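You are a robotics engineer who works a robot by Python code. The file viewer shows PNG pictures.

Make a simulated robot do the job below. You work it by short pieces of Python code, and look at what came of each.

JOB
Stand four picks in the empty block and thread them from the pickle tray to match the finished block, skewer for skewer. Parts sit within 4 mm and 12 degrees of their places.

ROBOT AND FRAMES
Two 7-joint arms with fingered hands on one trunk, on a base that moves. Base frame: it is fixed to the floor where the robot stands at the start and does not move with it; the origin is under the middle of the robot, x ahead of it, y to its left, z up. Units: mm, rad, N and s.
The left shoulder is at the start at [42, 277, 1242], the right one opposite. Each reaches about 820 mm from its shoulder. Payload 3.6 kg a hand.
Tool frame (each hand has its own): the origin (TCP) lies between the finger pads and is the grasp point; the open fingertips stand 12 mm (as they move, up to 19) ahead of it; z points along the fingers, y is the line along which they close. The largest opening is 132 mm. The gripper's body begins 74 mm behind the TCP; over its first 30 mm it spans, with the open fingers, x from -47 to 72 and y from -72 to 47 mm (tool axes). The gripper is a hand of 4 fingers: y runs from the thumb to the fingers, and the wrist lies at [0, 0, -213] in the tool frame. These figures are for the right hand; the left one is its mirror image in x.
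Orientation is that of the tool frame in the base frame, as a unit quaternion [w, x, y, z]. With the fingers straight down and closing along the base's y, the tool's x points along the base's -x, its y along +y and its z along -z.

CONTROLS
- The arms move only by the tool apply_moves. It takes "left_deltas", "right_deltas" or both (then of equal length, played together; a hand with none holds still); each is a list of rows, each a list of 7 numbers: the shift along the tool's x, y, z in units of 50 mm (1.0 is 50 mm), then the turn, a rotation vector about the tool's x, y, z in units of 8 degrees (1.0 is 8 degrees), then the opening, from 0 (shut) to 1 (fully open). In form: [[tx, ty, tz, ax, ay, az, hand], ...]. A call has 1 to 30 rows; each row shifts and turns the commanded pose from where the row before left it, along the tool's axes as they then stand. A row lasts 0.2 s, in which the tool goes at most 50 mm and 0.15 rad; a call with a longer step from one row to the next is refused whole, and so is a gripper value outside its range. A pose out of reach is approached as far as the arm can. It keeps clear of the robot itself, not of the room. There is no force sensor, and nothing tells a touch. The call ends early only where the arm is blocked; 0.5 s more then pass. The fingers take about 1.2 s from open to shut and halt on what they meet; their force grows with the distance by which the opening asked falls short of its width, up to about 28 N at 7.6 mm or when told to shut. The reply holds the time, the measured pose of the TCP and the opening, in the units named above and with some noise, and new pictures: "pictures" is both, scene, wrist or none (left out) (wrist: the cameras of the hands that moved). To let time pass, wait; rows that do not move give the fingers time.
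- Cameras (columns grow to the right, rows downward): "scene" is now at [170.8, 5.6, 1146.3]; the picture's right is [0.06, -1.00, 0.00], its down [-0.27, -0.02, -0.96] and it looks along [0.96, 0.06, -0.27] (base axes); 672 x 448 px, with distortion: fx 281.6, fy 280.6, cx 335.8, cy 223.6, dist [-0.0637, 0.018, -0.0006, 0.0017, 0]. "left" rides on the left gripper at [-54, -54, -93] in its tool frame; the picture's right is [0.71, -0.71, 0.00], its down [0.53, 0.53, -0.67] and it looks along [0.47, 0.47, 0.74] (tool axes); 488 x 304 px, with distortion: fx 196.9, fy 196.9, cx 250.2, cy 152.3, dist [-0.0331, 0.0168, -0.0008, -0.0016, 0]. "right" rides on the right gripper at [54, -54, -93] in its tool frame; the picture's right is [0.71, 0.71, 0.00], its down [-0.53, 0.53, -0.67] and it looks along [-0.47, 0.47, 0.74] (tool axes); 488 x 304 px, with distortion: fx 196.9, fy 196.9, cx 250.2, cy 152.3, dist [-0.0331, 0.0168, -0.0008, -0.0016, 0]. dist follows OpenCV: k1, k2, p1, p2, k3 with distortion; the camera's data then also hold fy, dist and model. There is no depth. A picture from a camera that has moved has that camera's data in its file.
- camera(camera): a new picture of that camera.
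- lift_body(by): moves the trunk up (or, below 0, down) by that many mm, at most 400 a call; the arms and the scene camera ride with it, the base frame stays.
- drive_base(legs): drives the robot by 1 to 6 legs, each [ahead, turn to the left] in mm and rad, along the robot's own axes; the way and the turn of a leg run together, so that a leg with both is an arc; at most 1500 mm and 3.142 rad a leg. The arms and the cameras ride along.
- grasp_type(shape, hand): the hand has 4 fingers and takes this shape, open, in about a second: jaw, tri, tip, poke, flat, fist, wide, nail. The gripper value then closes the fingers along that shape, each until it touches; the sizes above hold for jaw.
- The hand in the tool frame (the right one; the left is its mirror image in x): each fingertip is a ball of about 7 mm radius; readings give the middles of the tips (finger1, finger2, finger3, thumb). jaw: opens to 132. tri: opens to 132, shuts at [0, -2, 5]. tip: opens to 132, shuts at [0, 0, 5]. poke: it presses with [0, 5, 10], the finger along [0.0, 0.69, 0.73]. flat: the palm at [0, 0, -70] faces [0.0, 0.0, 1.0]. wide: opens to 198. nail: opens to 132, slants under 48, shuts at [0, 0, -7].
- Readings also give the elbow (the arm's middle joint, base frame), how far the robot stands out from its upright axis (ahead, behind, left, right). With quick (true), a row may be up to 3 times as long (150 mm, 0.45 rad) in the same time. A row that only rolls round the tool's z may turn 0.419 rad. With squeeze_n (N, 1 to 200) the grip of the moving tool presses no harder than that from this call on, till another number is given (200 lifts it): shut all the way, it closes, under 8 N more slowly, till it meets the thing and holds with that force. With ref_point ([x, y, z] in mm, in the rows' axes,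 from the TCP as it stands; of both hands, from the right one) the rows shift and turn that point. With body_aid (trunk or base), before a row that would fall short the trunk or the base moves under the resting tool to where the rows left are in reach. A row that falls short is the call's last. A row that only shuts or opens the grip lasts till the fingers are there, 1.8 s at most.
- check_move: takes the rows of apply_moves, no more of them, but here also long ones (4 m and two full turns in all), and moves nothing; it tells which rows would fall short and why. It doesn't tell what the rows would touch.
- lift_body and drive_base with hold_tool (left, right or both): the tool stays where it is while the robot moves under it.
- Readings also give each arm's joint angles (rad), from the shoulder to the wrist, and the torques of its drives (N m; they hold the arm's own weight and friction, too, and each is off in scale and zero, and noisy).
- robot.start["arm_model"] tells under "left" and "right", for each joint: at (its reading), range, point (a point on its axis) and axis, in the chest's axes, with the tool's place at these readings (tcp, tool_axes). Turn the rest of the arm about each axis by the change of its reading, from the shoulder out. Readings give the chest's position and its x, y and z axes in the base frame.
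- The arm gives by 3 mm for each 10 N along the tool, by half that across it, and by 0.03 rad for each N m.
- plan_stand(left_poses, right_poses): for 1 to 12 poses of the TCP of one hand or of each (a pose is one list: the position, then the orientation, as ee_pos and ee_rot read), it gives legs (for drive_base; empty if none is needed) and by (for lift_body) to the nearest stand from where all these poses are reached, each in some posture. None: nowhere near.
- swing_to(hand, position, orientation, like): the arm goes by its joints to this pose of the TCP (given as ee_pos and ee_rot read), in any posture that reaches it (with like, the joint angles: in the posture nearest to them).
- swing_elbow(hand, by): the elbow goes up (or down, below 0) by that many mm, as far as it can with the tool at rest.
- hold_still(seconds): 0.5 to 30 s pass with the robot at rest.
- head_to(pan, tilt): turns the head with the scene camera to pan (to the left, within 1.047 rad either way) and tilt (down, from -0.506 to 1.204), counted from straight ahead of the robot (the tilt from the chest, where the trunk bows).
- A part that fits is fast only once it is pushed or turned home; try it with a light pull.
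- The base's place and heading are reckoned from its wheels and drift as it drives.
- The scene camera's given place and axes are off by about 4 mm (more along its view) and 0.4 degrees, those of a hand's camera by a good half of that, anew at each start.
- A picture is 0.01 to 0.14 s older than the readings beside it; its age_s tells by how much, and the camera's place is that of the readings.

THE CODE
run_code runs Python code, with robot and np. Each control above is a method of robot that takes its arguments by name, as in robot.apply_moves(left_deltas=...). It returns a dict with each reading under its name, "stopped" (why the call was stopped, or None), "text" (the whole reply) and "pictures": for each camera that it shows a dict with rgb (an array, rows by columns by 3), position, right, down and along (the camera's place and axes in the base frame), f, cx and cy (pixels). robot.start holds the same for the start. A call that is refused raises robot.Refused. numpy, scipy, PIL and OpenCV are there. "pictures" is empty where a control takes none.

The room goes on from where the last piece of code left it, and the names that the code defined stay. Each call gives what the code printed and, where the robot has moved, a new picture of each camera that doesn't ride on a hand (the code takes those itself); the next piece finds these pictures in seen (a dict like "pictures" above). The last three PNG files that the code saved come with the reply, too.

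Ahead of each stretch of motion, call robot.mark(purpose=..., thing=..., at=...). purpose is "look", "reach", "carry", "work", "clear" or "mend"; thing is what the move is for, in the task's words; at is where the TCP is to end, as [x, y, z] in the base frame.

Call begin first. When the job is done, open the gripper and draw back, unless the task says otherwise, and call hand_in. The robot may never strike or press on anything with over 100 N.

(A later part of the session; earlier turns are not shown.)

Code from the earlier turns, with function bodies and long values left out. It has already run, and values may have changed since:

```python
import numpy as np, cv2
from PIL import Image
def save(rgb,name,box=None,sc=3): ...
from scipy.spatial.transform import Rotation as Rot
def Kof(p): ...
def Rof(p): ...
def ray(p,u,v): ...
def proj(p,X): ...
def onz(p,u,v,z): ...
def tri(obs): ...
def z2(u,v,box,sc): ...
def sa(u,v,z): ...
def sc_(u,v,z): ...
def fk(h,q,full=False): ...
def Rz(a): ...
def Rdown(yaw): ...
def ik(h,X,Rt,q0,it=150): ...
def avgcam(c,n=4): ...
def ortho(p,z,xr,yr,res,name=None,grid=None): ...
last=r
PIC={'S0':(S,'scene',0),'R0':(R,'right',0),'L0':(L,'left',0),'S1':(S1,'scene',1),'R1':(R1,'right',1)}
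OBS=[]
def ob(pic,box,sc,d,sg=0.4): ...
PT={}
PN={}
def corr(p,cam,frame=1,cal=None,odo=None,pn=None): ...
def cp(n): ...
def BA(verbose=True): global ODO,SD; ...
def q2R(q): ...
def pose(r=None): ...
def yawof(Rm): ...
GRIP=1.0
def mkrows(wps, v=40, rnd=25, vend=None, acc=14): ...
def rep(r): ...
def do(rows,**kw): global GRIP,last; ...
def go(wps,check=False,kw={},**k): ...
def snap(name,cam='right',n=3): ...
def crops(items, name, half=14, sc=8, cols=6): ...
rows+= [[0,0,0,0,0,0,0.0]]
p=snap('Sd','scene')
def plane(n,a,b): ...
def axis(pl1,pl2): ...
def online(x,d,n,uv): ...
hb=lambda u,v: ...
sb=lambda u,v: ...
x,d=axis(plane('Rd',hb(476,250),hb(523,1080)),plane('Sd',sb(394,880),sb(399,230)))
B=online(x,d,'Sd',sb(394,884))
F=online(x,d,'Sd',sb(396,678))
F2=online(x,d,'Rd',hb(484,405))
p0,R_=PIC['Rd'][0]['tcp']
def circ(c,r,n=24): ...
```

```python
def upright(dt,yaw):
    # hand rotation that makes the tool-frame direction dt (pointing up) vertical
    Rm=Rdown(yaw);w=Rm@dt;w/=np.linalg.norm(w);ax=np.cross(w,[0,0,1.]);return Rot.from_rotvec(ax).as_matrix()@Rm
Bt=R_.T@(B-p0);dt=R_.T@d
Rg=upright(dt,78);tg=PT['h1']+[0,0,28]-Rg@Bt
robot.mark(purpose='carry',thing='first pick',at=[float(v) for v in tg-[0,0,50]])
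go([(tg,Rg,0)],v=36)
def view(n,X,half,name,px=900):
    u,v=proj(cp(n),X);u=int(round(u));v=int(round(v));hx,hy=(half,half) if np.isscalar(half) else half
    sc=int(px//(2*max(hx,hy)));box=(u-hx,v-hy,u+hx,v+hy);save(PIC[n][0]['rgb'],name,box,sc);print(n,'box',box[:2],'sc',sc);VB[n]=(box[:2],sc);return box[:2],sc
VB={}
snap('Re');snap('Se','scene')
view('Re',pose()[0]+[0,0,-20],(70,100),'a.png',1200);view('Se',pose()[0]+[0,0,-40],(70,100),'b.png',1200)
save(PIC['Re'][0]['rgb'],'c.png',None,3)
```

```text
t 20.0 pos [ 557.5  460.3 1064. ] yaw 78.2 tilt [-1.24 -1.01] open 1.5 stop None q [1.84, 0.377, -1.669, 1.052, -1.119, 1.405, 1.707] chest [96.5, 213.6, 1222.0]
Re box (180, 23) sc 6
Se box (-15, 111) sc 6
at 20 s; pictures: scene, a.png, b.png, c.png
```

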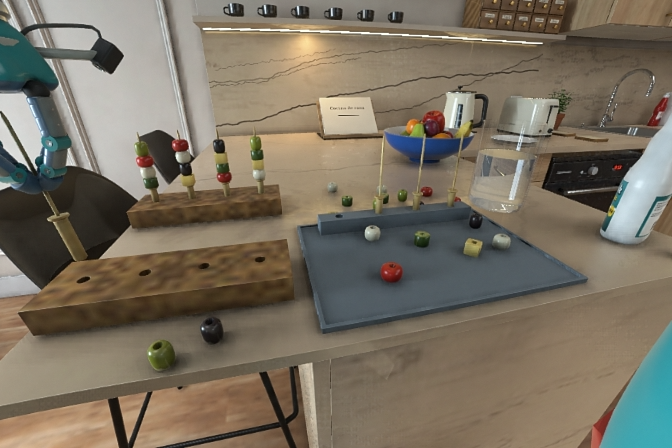

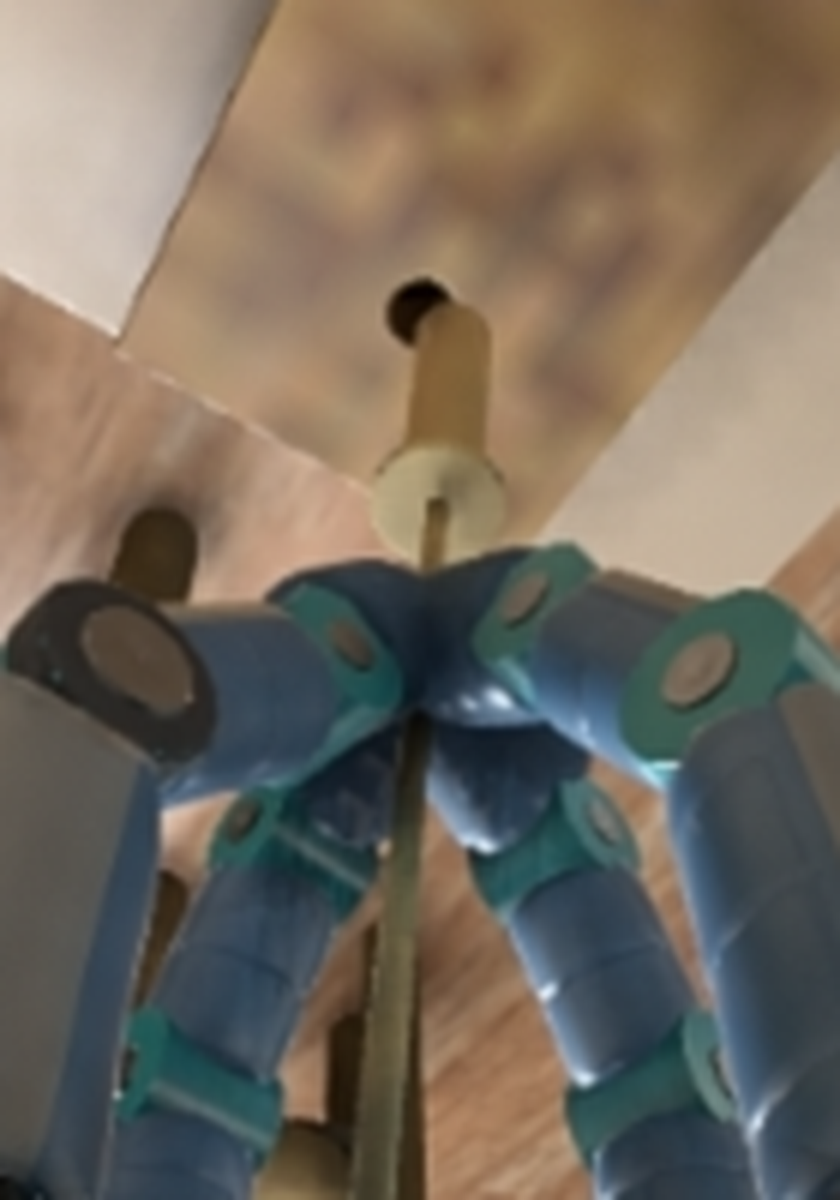

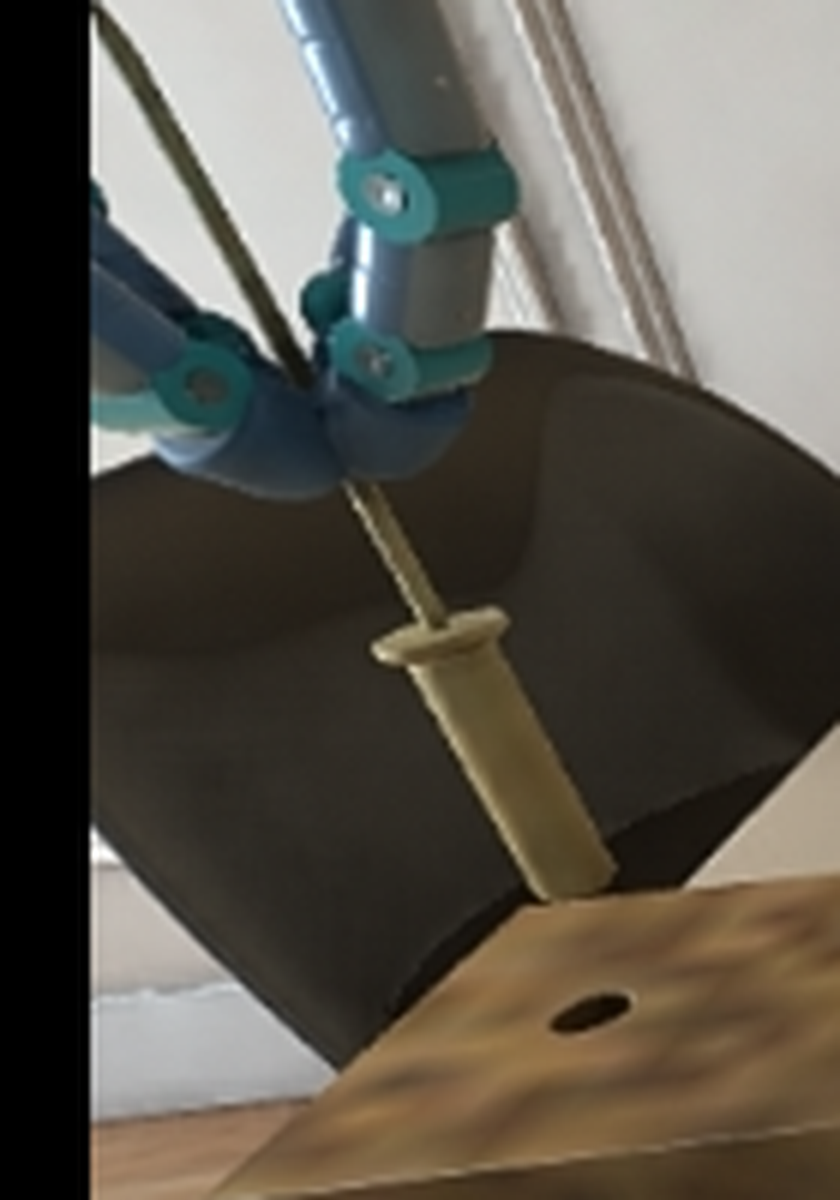

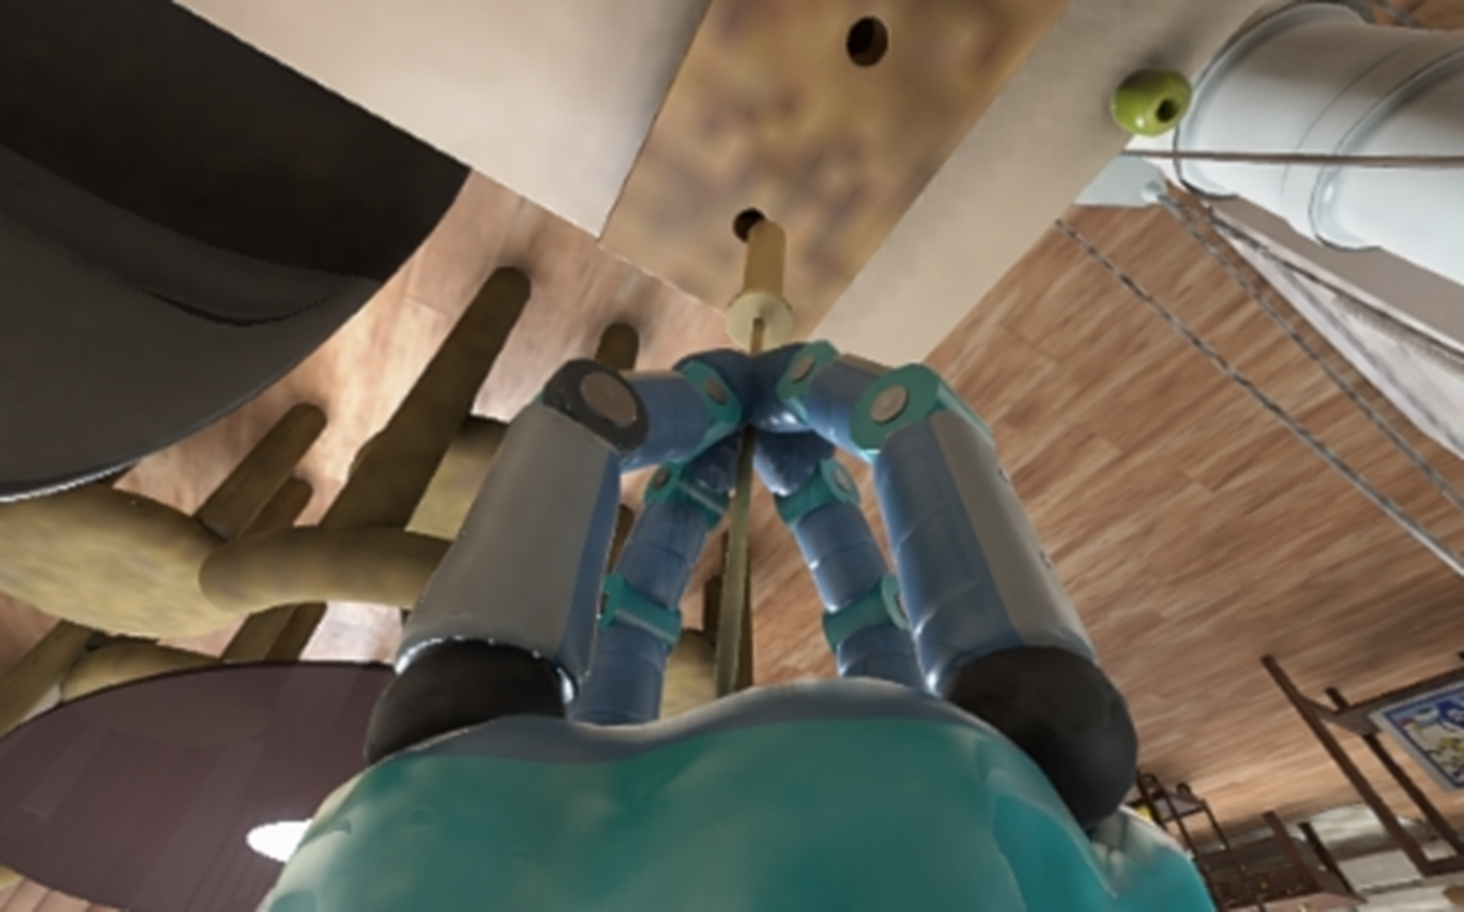

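```python
def zz(n): return lambda u,v:z2(u,v,*VB[n])
ob('Re',(0,0),3,dict(h2=(867,41),go1=(1166,109),bBL=(598,240)))
ob('Re',*VB['Re'],dict(h1=(421,313)))
ob('Se',*VB['Se'],dict(h1=(591,1013),bBL=(529,907)))
def darkc(n,X,r=7,dark=True):
    # centroid of the dark blob near the projection of X
    u,v=proj(cp(n),X) if len(X)==3 else X
    g=PIC[n][0]['rgb'].astype(np.float32).mean(2);sc=8;W=int(2*r*sc)
    t=cv2.warpAffine(g,np.array([[1/sc,0,u-r],[0,1/sc,v-r]],np.float32),(W+1,W+1),flags=cv2.INTER_CUBIC|cv2.WARP_INVERSE_MAP)
    c=W//2;lo=t[c-12:c+13,c-12:c+13].min();bg=np.median(np.r_[t[0],t[-1],t[:,0],t[:,-1]])
    m=(t<(lo+bg)/2).astype(np.uint8);nn,lab,st,ce=cv2.connectedComponentsWithStats(m)
    i=min(range(1,nn),key=lambda i:np.hypot(*(ce[i]-c))-0.02*st[i,4]**.5)
    return ce[i][0]/sc+u-r,ce[i][1]/sc+v-r
def addob(n,k,uv,sg=0.3):
    OBS[:]=[o for o in OBS if (o[0],o[1])!=(n,k)];OBS.append((n,k,uv[0],uv[1],sg))
for n in('Se','Sd','Sa','Sb','S1'):
    for k in('h1','h2','h3','h4'): addob(n,k,darkc(n,PT[k],10),0.25)
for k in('h1','h2','h3'): addob('R1',k,darkc('R1',PT[k],9),0.25)
addob('Re','h2',darkc('Re',PT['h2'],12),0.3)
BA()
a=zz('Re');b=zz('Se')
x,d=axis(plane('Re',a(454,350),a(392,1080)),plane('Se',b(572,872),b(160,115)))
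B=online(x,d,'Se',b(575,877));F=online(x,d,'Se',b(438,628));F2=online(x,d,'Re',a(439,503))
p0,R_=PIC['Re'][0]['tcp']
print('bottom',B,'flange',F,F2,'tilt',np.degrees(d[:2]),'tool',R_.T@(B-p0),R_.T@(F-p0), R_.T@(x+d*(p0[2]-5-1000)-p0))
for k in ('r1','h1','h2','h3','h4'):print(k,PT[k])
print(last['right_fingertips'])
```

```text
cost 65.58574503965161 n 241
scene [-0.83 -3.45  3.23] [ 0.21 -0.07 -0.23] sd [1.07 1.81 0.99] [0.13 0.12 0.09]
right [ 1.16 -0.96  0.15] [ 0.07 -0.05  0.11] sd [1.03 1.28 1.59] [0.12 0.12 0.11]
left [ 1.6  -0.26  0.29] [ 0.01 -0.08 -0.16] sd [1.55 1.55 2.  ] [0.18 0.18 0.19]
odo [ 4.67 -1.71] -0.7381143251553801
big [('R1', 'bBL', [0.8, 0.4])]
bottom [553.16 453.53 971.16] flange [ 555.2   457.72 1020.29] [ 555.23  457.77 1020.85] tilt [2.38 4.89] tool [ 5.5   1.22 93.02] [ 2.04  0.95 43.79] [-0.68  0.73  5.  ]
r1 [674.24 138.49 936.06]
h1 [553.28 461.87 941.76]
h2 [554.18 396.04 941.83]
h3 [555.29 330.33 941.77]
h4 [556.56 264.64 941.73]
[[5.7, 0.5, 3.8], [-0.1, 5.8, 4.3], [-6.0, -0.9, 4.9], [-0.3, -5.9, 4.5]]
at 20 s; pictures: none, as the robot has not moved
```

```python
Bt=R_.T@(B-p0);dt=R_.T@d
Rg=upright(dt,78);tg=PT['h1']+[0,0,8]-Rg@Bt
go([(tg,Rg,0)],v=6,acc=3)
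snap('Rf');snap('Sf','scene')
view('Rf',pose()[0]+[0,0,-20],(70,100),'a.png',1200);view('Sf',pose()[0]+[0,0,-40],(70,100),'b.png',1200)
```

```text
t 21.7 pos [ 551.8  460.5 1045.3] yaw 78.0 tilt [1.37 3.76] open 0.1 stop None q [1.827, 0.438, -1.689, 1.225, -1.196, 1.248, 1.82] chest [96.3, 213.6, 1222.0]
Rf box (180, 24) sc 6
Sf box (-11, 130) sc 6
at 22 s; pictures: scene, a.png, b.png
```

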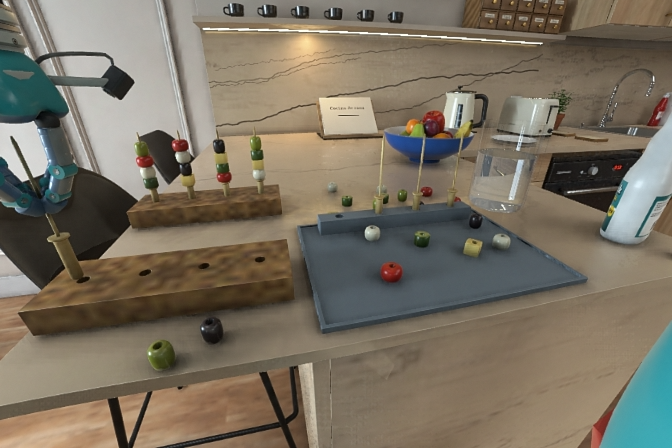

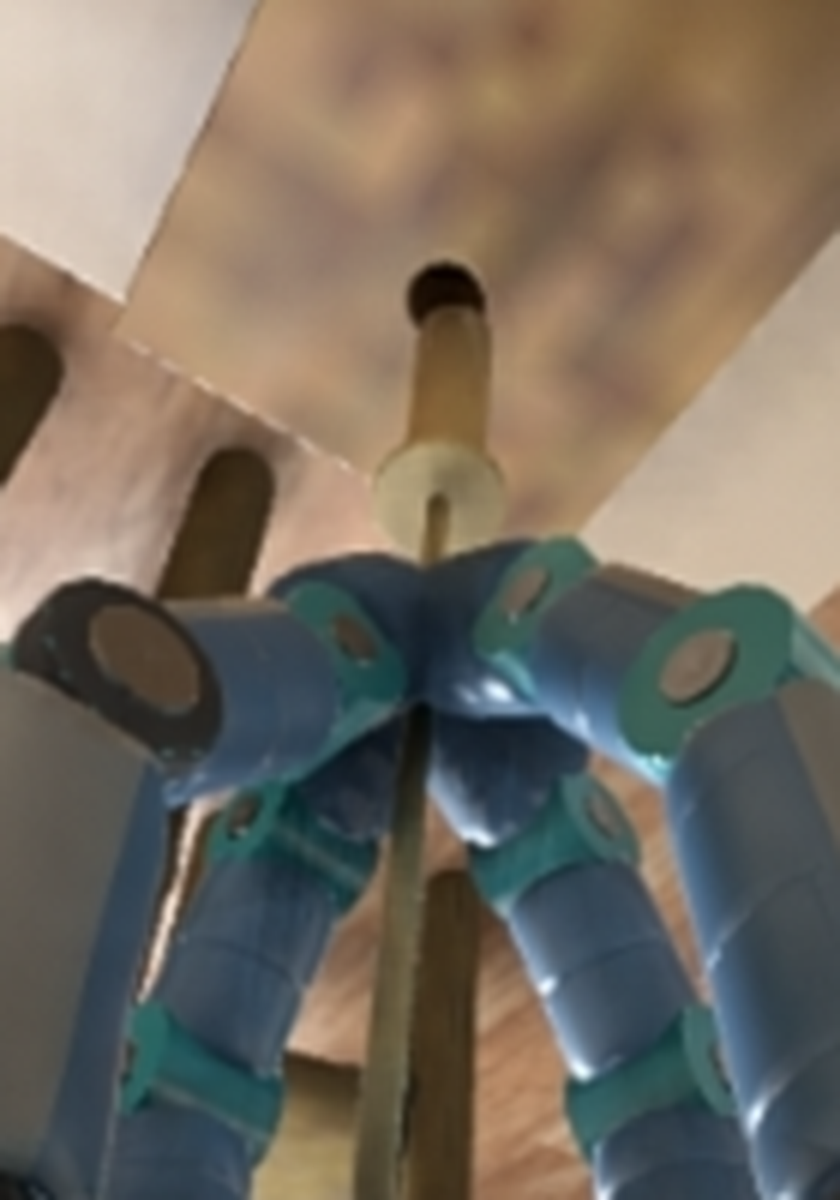

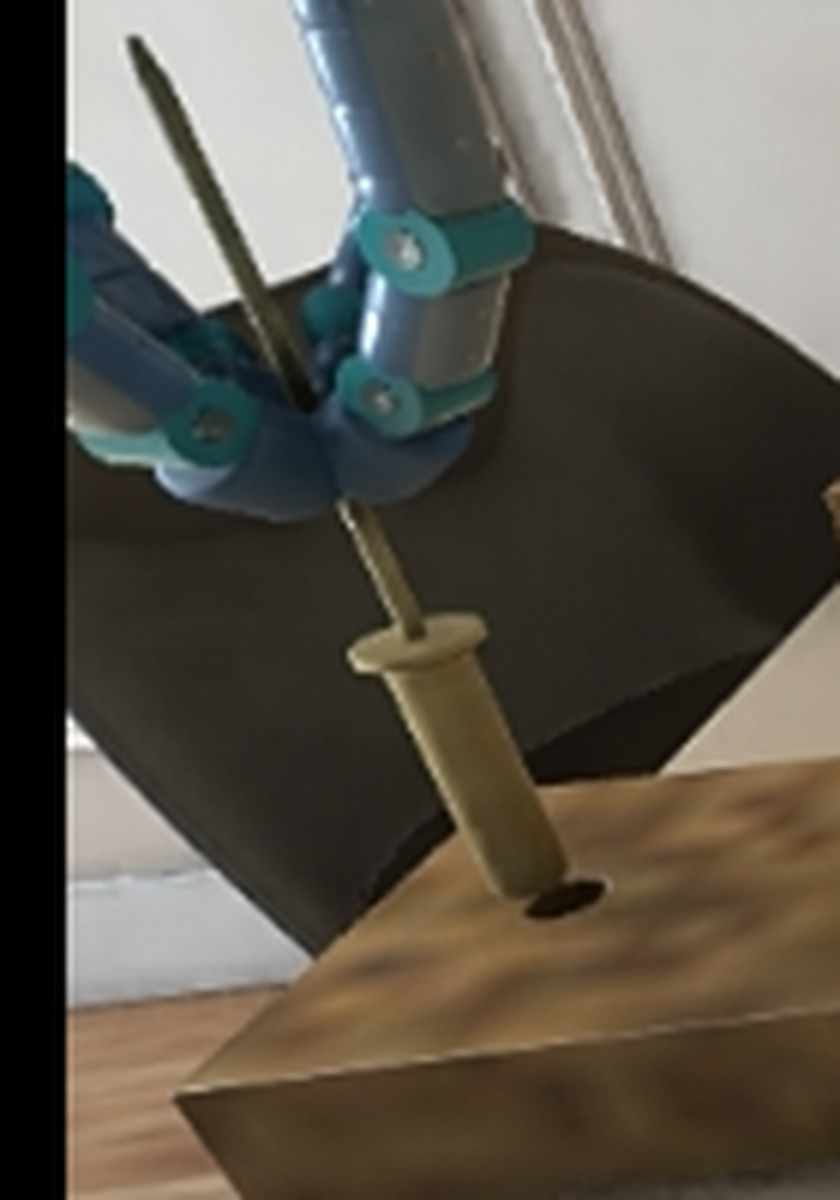

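```python
def pin(n,X,uv):
    # shift picture n's camera so that X falls on uv
    PN.pop(n,None);q=cp(n);o,e=ray(q,*uv);w=X-o;sh=w-e*(w@e);PN[n]=np.r_[sh,0,0,0];return sh
a=zz('Rf');b=zz('Sf')
print(pin('Rf',PT['h1'],a(446,300)),pin('Sf',PT['h1'],b(565,898)))
x,d=axis(plane('Rf',a(454,350),a(392,1080)),plane('Sf',b(530,870),b(170,115)))
B=online(x,d,'Sf',b(533,877));F=online(x,d,'Sf',b(415,637));F2=online(x,d,'Rf',a(440,498));Tp=online(x,d,'Sf',b(134,37))
print('foot-hole',B-PT['h1'],'flange',F,F2,'tip',Tp,'tilt',np.degrees(d[:2]))
def overlay(n,curves,name):
    (x0,y0),sc=VB[n];im=np.array(Image.open(name))
    for c in curves:
        uv=np.atleast_2d(proj(cp(n),c));pp=((uv+.5-[x0,y0])*sc-.5)
        cv2.polylines(im,[np.int32(pp*16)],False,(0,255,255),1,cv2.LINE_AA,4)
    Image.fromarray(im).save(name)
for n,f in(('Rf','a.png'),('Sf','b.png')):
    view(n,B+[0,0,20],(30,40),f,960);overlay(n,[circ(B,5.85),circ(F,9),circ(PT['h1'],6.5)],f)
```

```text
[1.01 0.62 0.03] [-0.15  0.01 -0.23]
foot-hole [-2.95  1.18  7.17] flange [550.59 462.6  999.35] [550.59 462.6  999.35] tip [ 551.1   461.71 1098.67] tilt [ 0.3  -0.51]
Rf box (225, 49) sc 12
Sf box (40, 221) sc 12
at 22 s; pictures: a.png, b.png
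```

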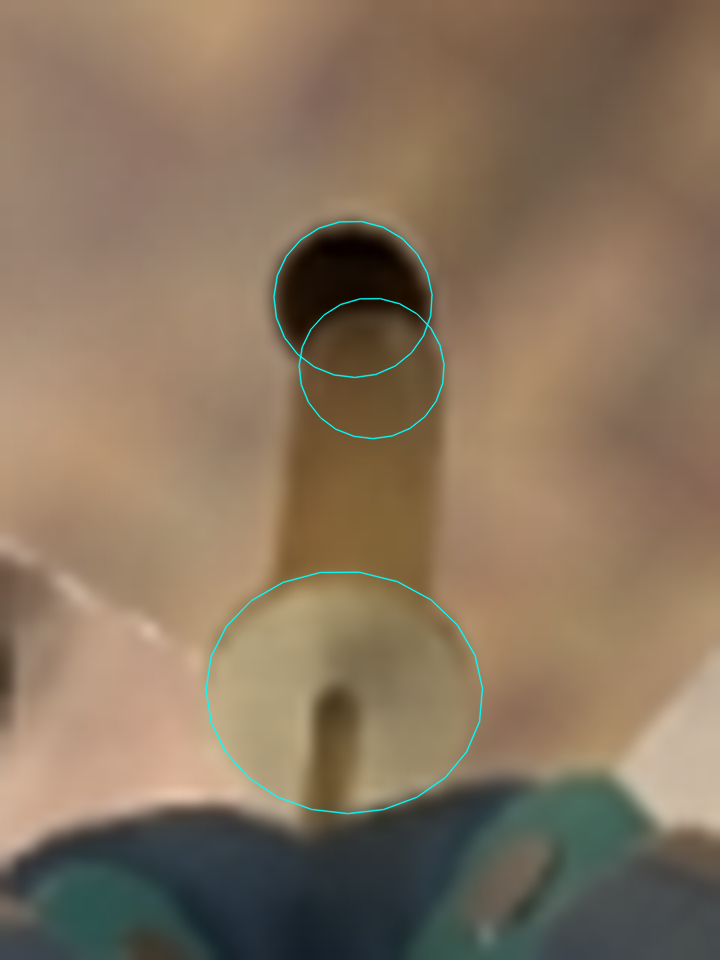

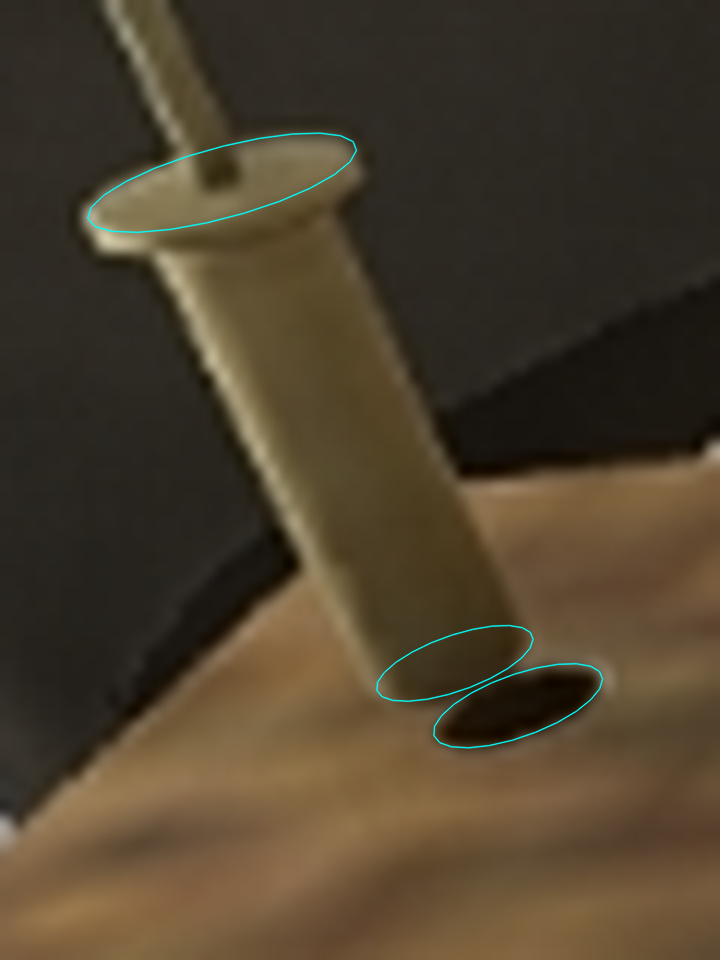

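```python
def nudge(dw,n=2,grip=None,**kw):
    p0,Rm=pose();g=GRIP if grip is None else grip/132
    return do([[*(float(v) for v in Rm.T@np.array(dw,float)/50/n),0,0,0,g]]*n,**kw)
nudge([3.1,-1.3,-5.0],3)
snap('Rg');snap('Sg','scene')
for n,f in(('Rg','a.png'),('Sg','b.png')):
    view(n,PT['h1']+[0,0,22],(30,40),f,960);overlay(n,[circ(PT['h1']+[0,0,2],5.85),circ(PT['h1']+[0,0,52],9),circ(PT['h1'],6.5)],f)
```

```text
t 22.8 pos [ 555.1  460.7 1037.3] yaw 78.1 tilt [1.35 3.61] open 0.2 stop None q [1.815, 0.435, -1.695, 1.216, -1.201, 1.241, 1.812] chest [96.5, 213.5, 1222.0]
Rg box (224, 51) sc 12
Sg box (45, 223) sc 12
at 23 s; pictures: scene, a.png, b.png
```

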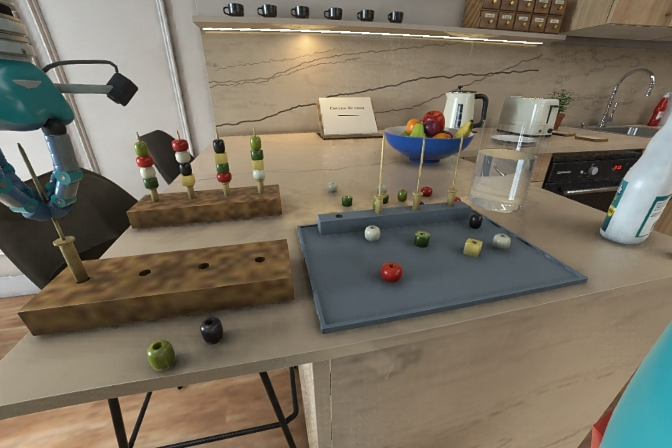

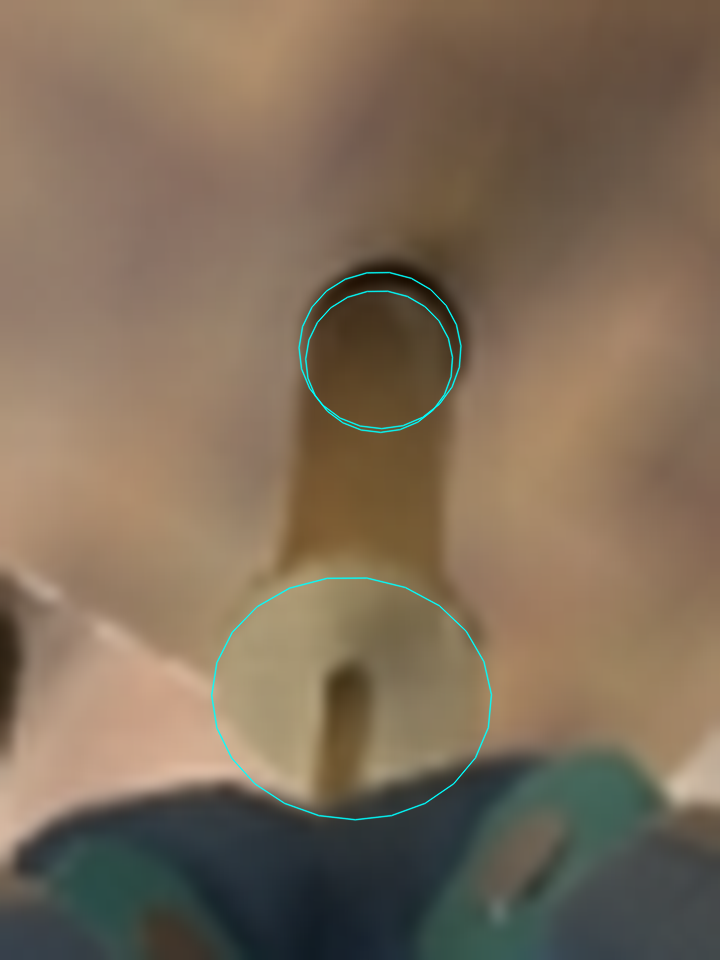

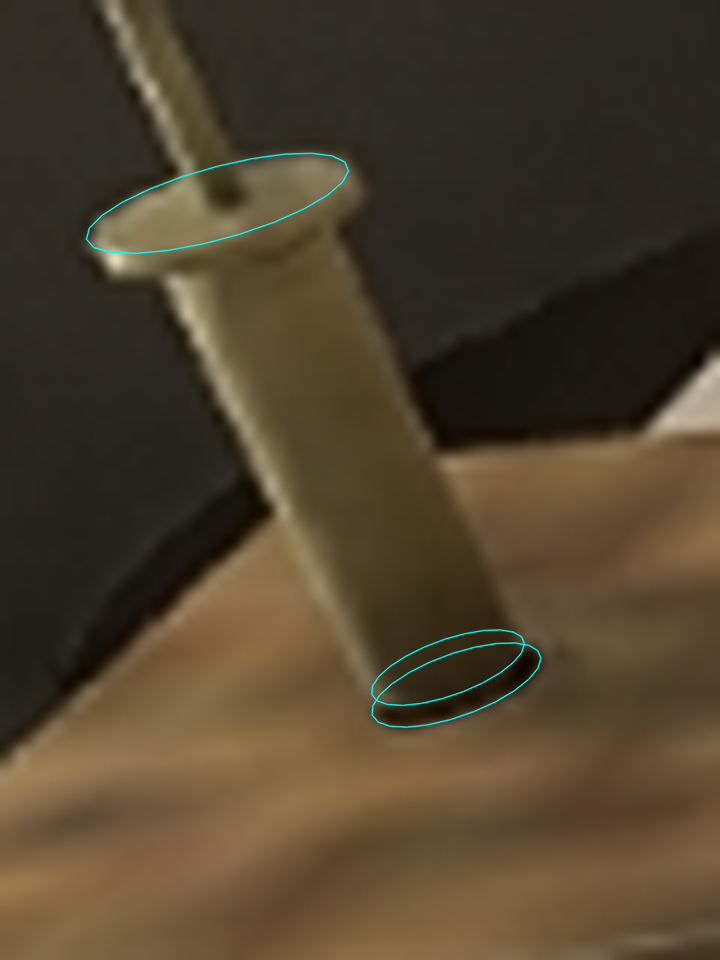

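```python
p0,Rm=pose()
w=lambda v:[*(float(x) for x in Rm.T@np.array(v,float)/50),0,0,0,0]
do([w([-0.2,-0.8,0]),w([0,0,-1.5]),w([0,0,-2]),w([0,0,-2.5]),w([0,0,-3])])
snap('Rh');snap('Sh','scene')
for n,f in(('Rh','a.png'),('Sh','b.png')):
    view(n,PT['h1']+[0,0,32],(40,53),f,960);overlay(n,[circ(PT['h1']+[0,0,42],9),circ(PT['h1'],6.5)],f)
```

```text
t 24.3 pos [ 556.2  459.1 1029.1] yaw 78.0 tilt [1.21 3.78] open 0.2 stop None q [1.803, 0.436, -1.702, 1.225, -1.211, 1.223, 1.817] chest [96.5, 213.5, 1222.0]
Rh box (215, 51) sc 9
Sh box (31, 203) sc 9
at 24 s; pictures: scene, a.png, b.png
```

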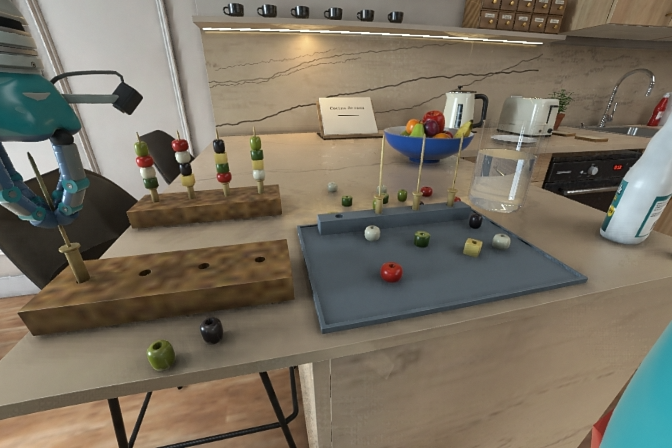

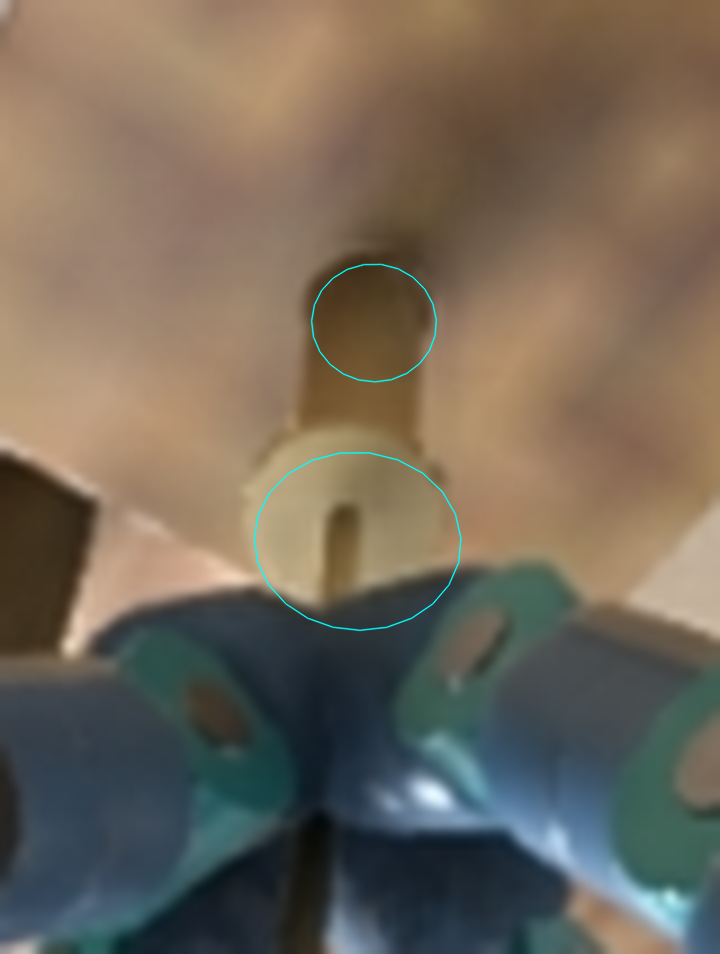

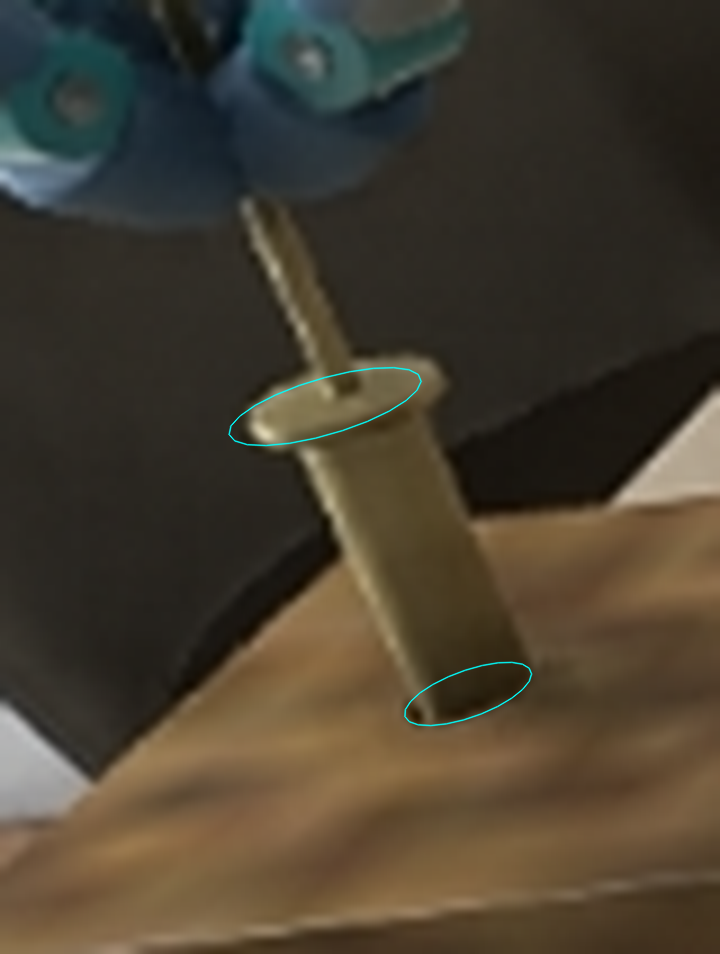

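```python
robot.mark(purpose='work',thing='first pick',at=[555,460,1011])
p0,Rm=pose()
do([w([-0.7,0.4,-3]),w([-0.7,0.4,-4]),w([0,0,-4]),w([0,0,-4]),w([0,0,-3])])
print(last['right_joint torques'])
snap('Ri');snap('Si','scene')
for n,f in(('Ri','a.png'),('Si','b.png')):
    view(n,PT['h1']+[0,0,32],(40,53),f,960);overlay(n,[circ(PT['h1']+[0,0,27],9),circ(PT['h1'],6.5)],f)
for i in (1,2,3,4):print(PT['ft%d'%i])
```

```text
t 25.8 pos [ 554.3  459.7 1013.6] yaw 78.0 tilt [1.39 3.92] open 1.0 stop None q [1.78, 0.419, -1.714, 1.222, -1.229, 1.199, 1.826] chest [96.1, 213.3, 1222.1]
[14.76, 5.02, 4.46, -0.99, 0.08, 0.06, -0.11]
Ri box (213, 58) sc 9
Si box (31, 203) sc 9
[ 804.63  466.98 1068.36]
[ 803.74  400.07 1069.49]
[ 803.54  333.36 1069.04]
[ 805.01  268.23 1068.92]
at 26 s; pictures: scene, a.png, b.png
```

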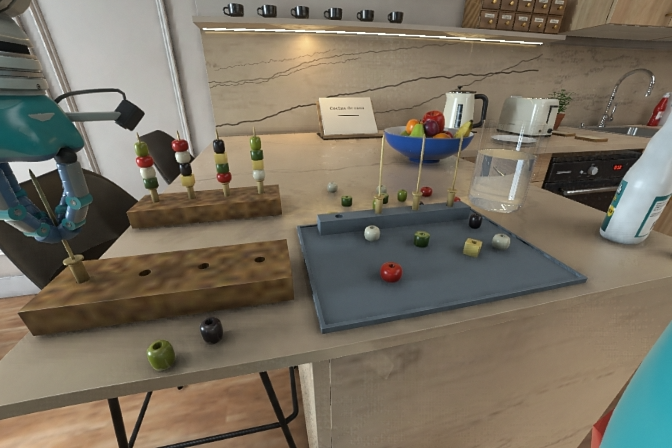

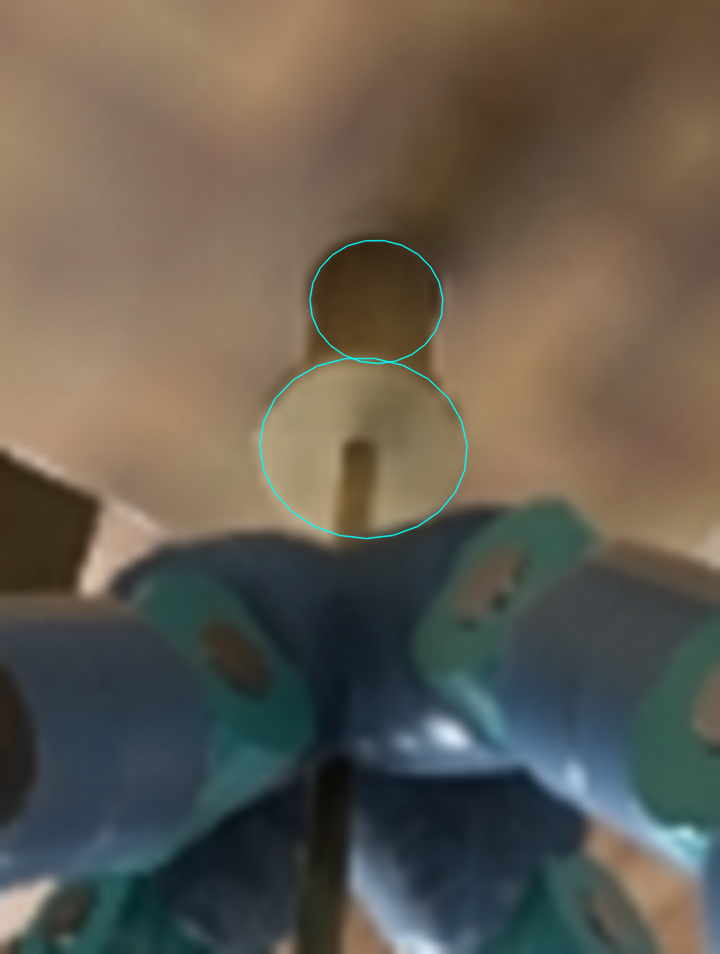

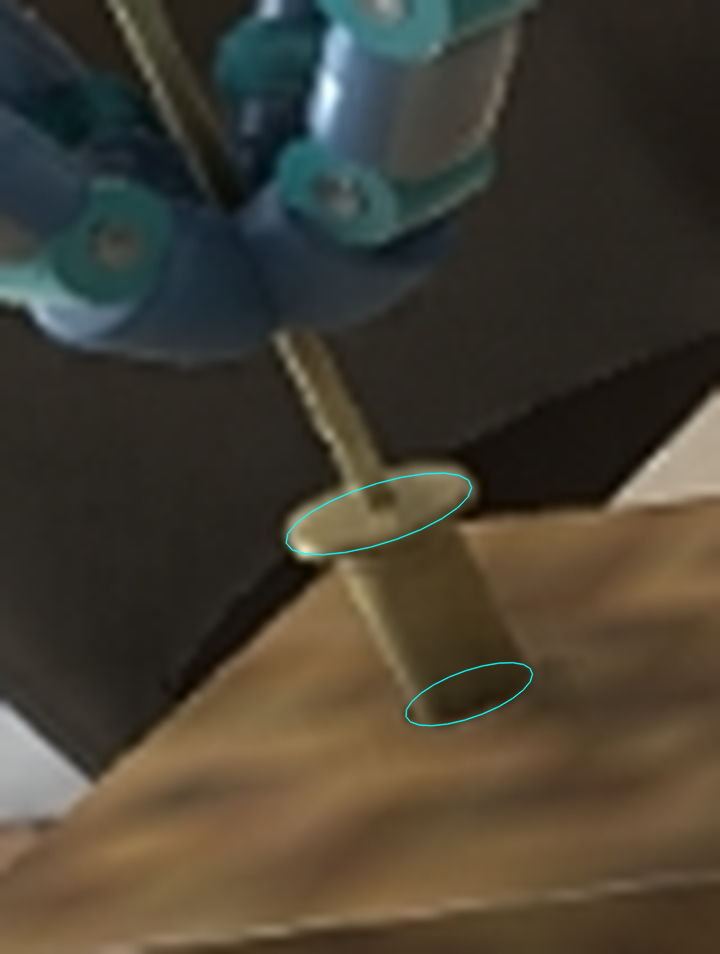

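```python
do([w([0,0,-1.5]),w([0,0,-1.5])]);print(last['right_joint torques'],last['right_fingertips'])
snap('Sj','scene')
do([w([0,0,3]),w([0,0,3]),w([0,0,2])]);print(last['right_joint torques'],last['right_fingertips'])
snap('Sk','scene')
ims=[]
for n in('Si','Sj','Sk'):
    view(n,PT['h1']+[0,0,32],(30,50),'a.png',900);overlay(n,[circ(PT['h1']+[0,0,27],9),circ(PT['h1'],6.5)],'a.png');ims.append(np.array(Image.open('a.png')))
Image.fromarray(np.hstack(ims)).save('a.png')
```

```text
t 26.7 pos [ 554.1  459.3 1012.6] yaw 77.9 tilt [1.39 3.92] open 0.8 stop None q [1.778, 0.419, -1.714, 1.222, -1.23, 1.196, 1.827] chest [95.8, 212.4, 1221.8]
[12.96, 3.45, 3.1, -0.68, 0.1, 0.16, -0.09] [[5.7, 0.5, 3.8], [-0.1, 5.8, 4.3], [-6.0, -0.9, 4.9], [-0.7, -5.4, 4.2]]
t 27.8 pos [ 554.7  458.6 1016.1] yaw 78.0 tilt [1.28 3.69] open 0.0 stop None q [1.785, 0.428, -1.71, 1.23, -1.225, 1.204, 1.827] chest [96.2, 214.0, 1221.3]
[17.49, 6.27, 6.6, -1.91, 0.05, 0.09, -0.12] [[5.7, 0.5, 3.8], [-0.1, 5.8, 4.3], [-6.0, -0.9, 4.9], [-0.3, -4.3, 4.9]]
Si box (41, 206) sc 9
Sj box (41, 206) sc 9
Sk box (41, 206) sc 9
at 28 s; pictures: scene, a.png
```

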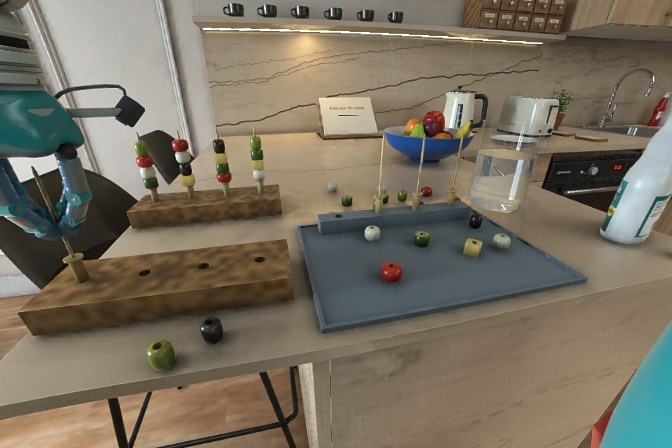

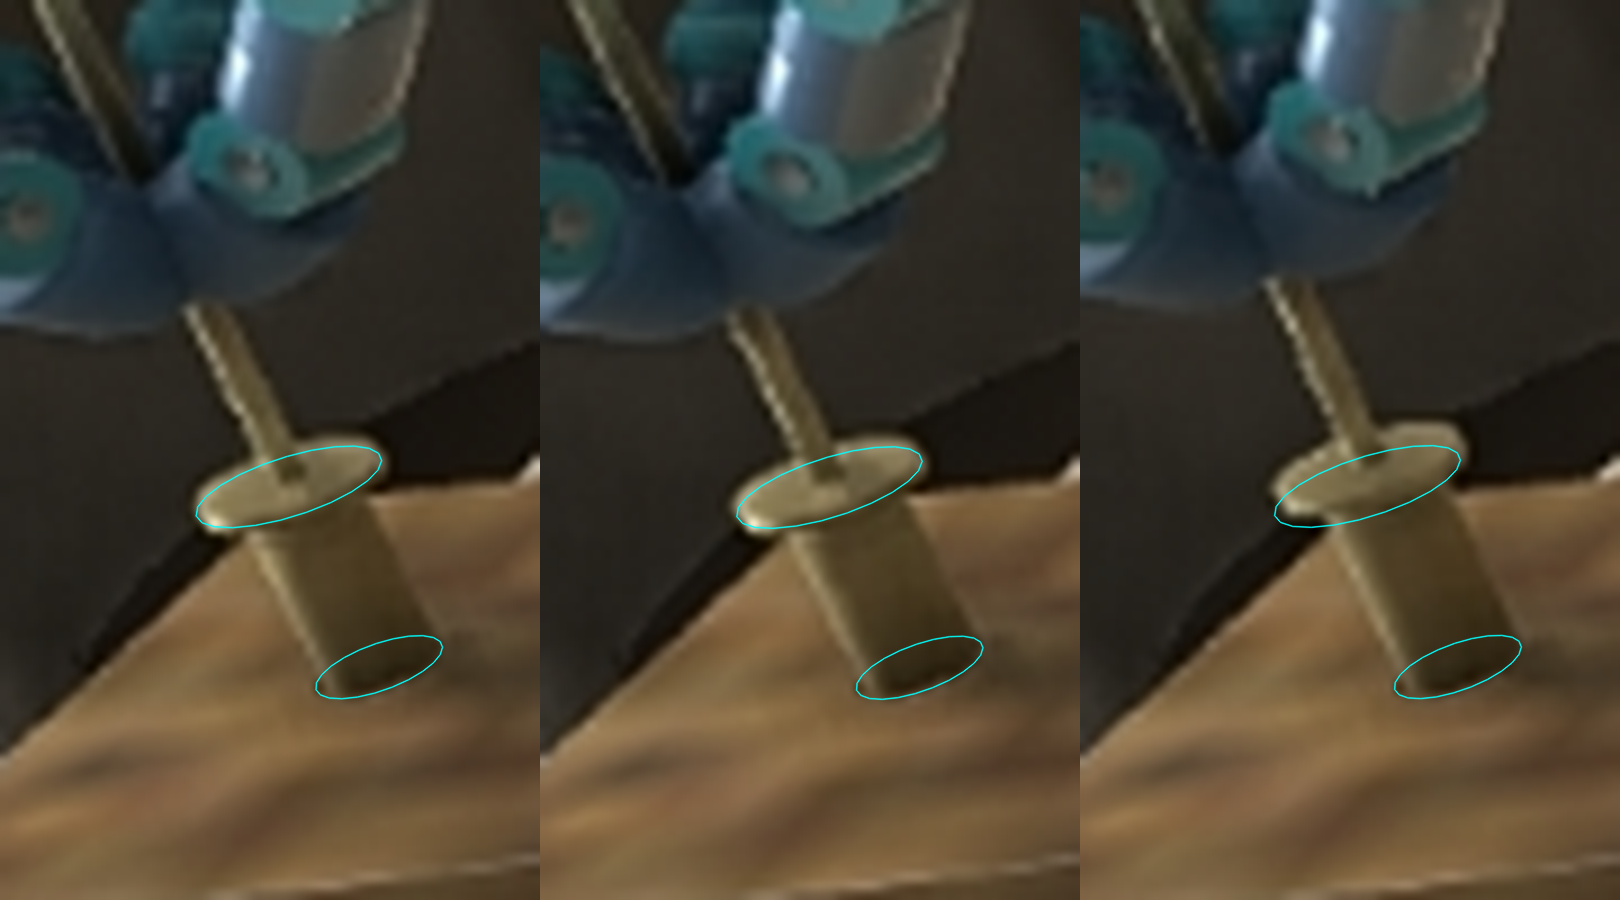

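```python
ob('Rb',(0,0),3,dict(pt2=(705,33)),2.0)
BA(False)
for k in ('pt2','pf2','pt3','pf3','pt4','pf4','r1'):print(k,PT[k])
do([w([-0.3,0.6,-1.7]),w([0,0,-1.5])])
robot.mark(purpose='clear',thing='first pick',at=[554,460,1095])
p0,Rm=pose()
do([[0,0,0,0,0,0,26/132]])
snap('Rl');snap('Sl','scene')
view('Rl',p0+[0,0,-20],(70,100),'a.png',1200);view('Sl',p0+[0,0,-20],(70,100),'b.png',1200)
```

```text
pt2 [ 674.99   69.31 1065.48]
pf2 [673.93  69.36 965.91]
pt3 [ 676.55   -0.95 1065.44]
pf3 [675.87  -0.19 965.48]
pt4 [ 678.38  -70.49 1065.7 ]
pf4 [676.36 -69.21 965.59]
r1 [674.28 138.51 936.07]
t 28.7 pos [ 553.9  461.1 1014.7] yaw 78.0 tilt [1.37 3.76] open 0.4 stop None q [1.782, 0.421, -1.712, 1.225, -1.227, 1.201, 1.829] chest [96.1, 213.9, 1221.3]
t 29.9 pos [ 553.1  459.4 1012.2] yaw 78.0 tilt [1.37 3.76] open 26.1 stop None q [1.782, 0.421, -1.712, 1.225, -1.227, 1.201, 1.827] chest [96.3, 214.0, 1221.3]
Rl box (179, 25) sc 6
Sl box (-6, 138) sc 6
at 30 s; pictures: scene, a.png, b.png
```

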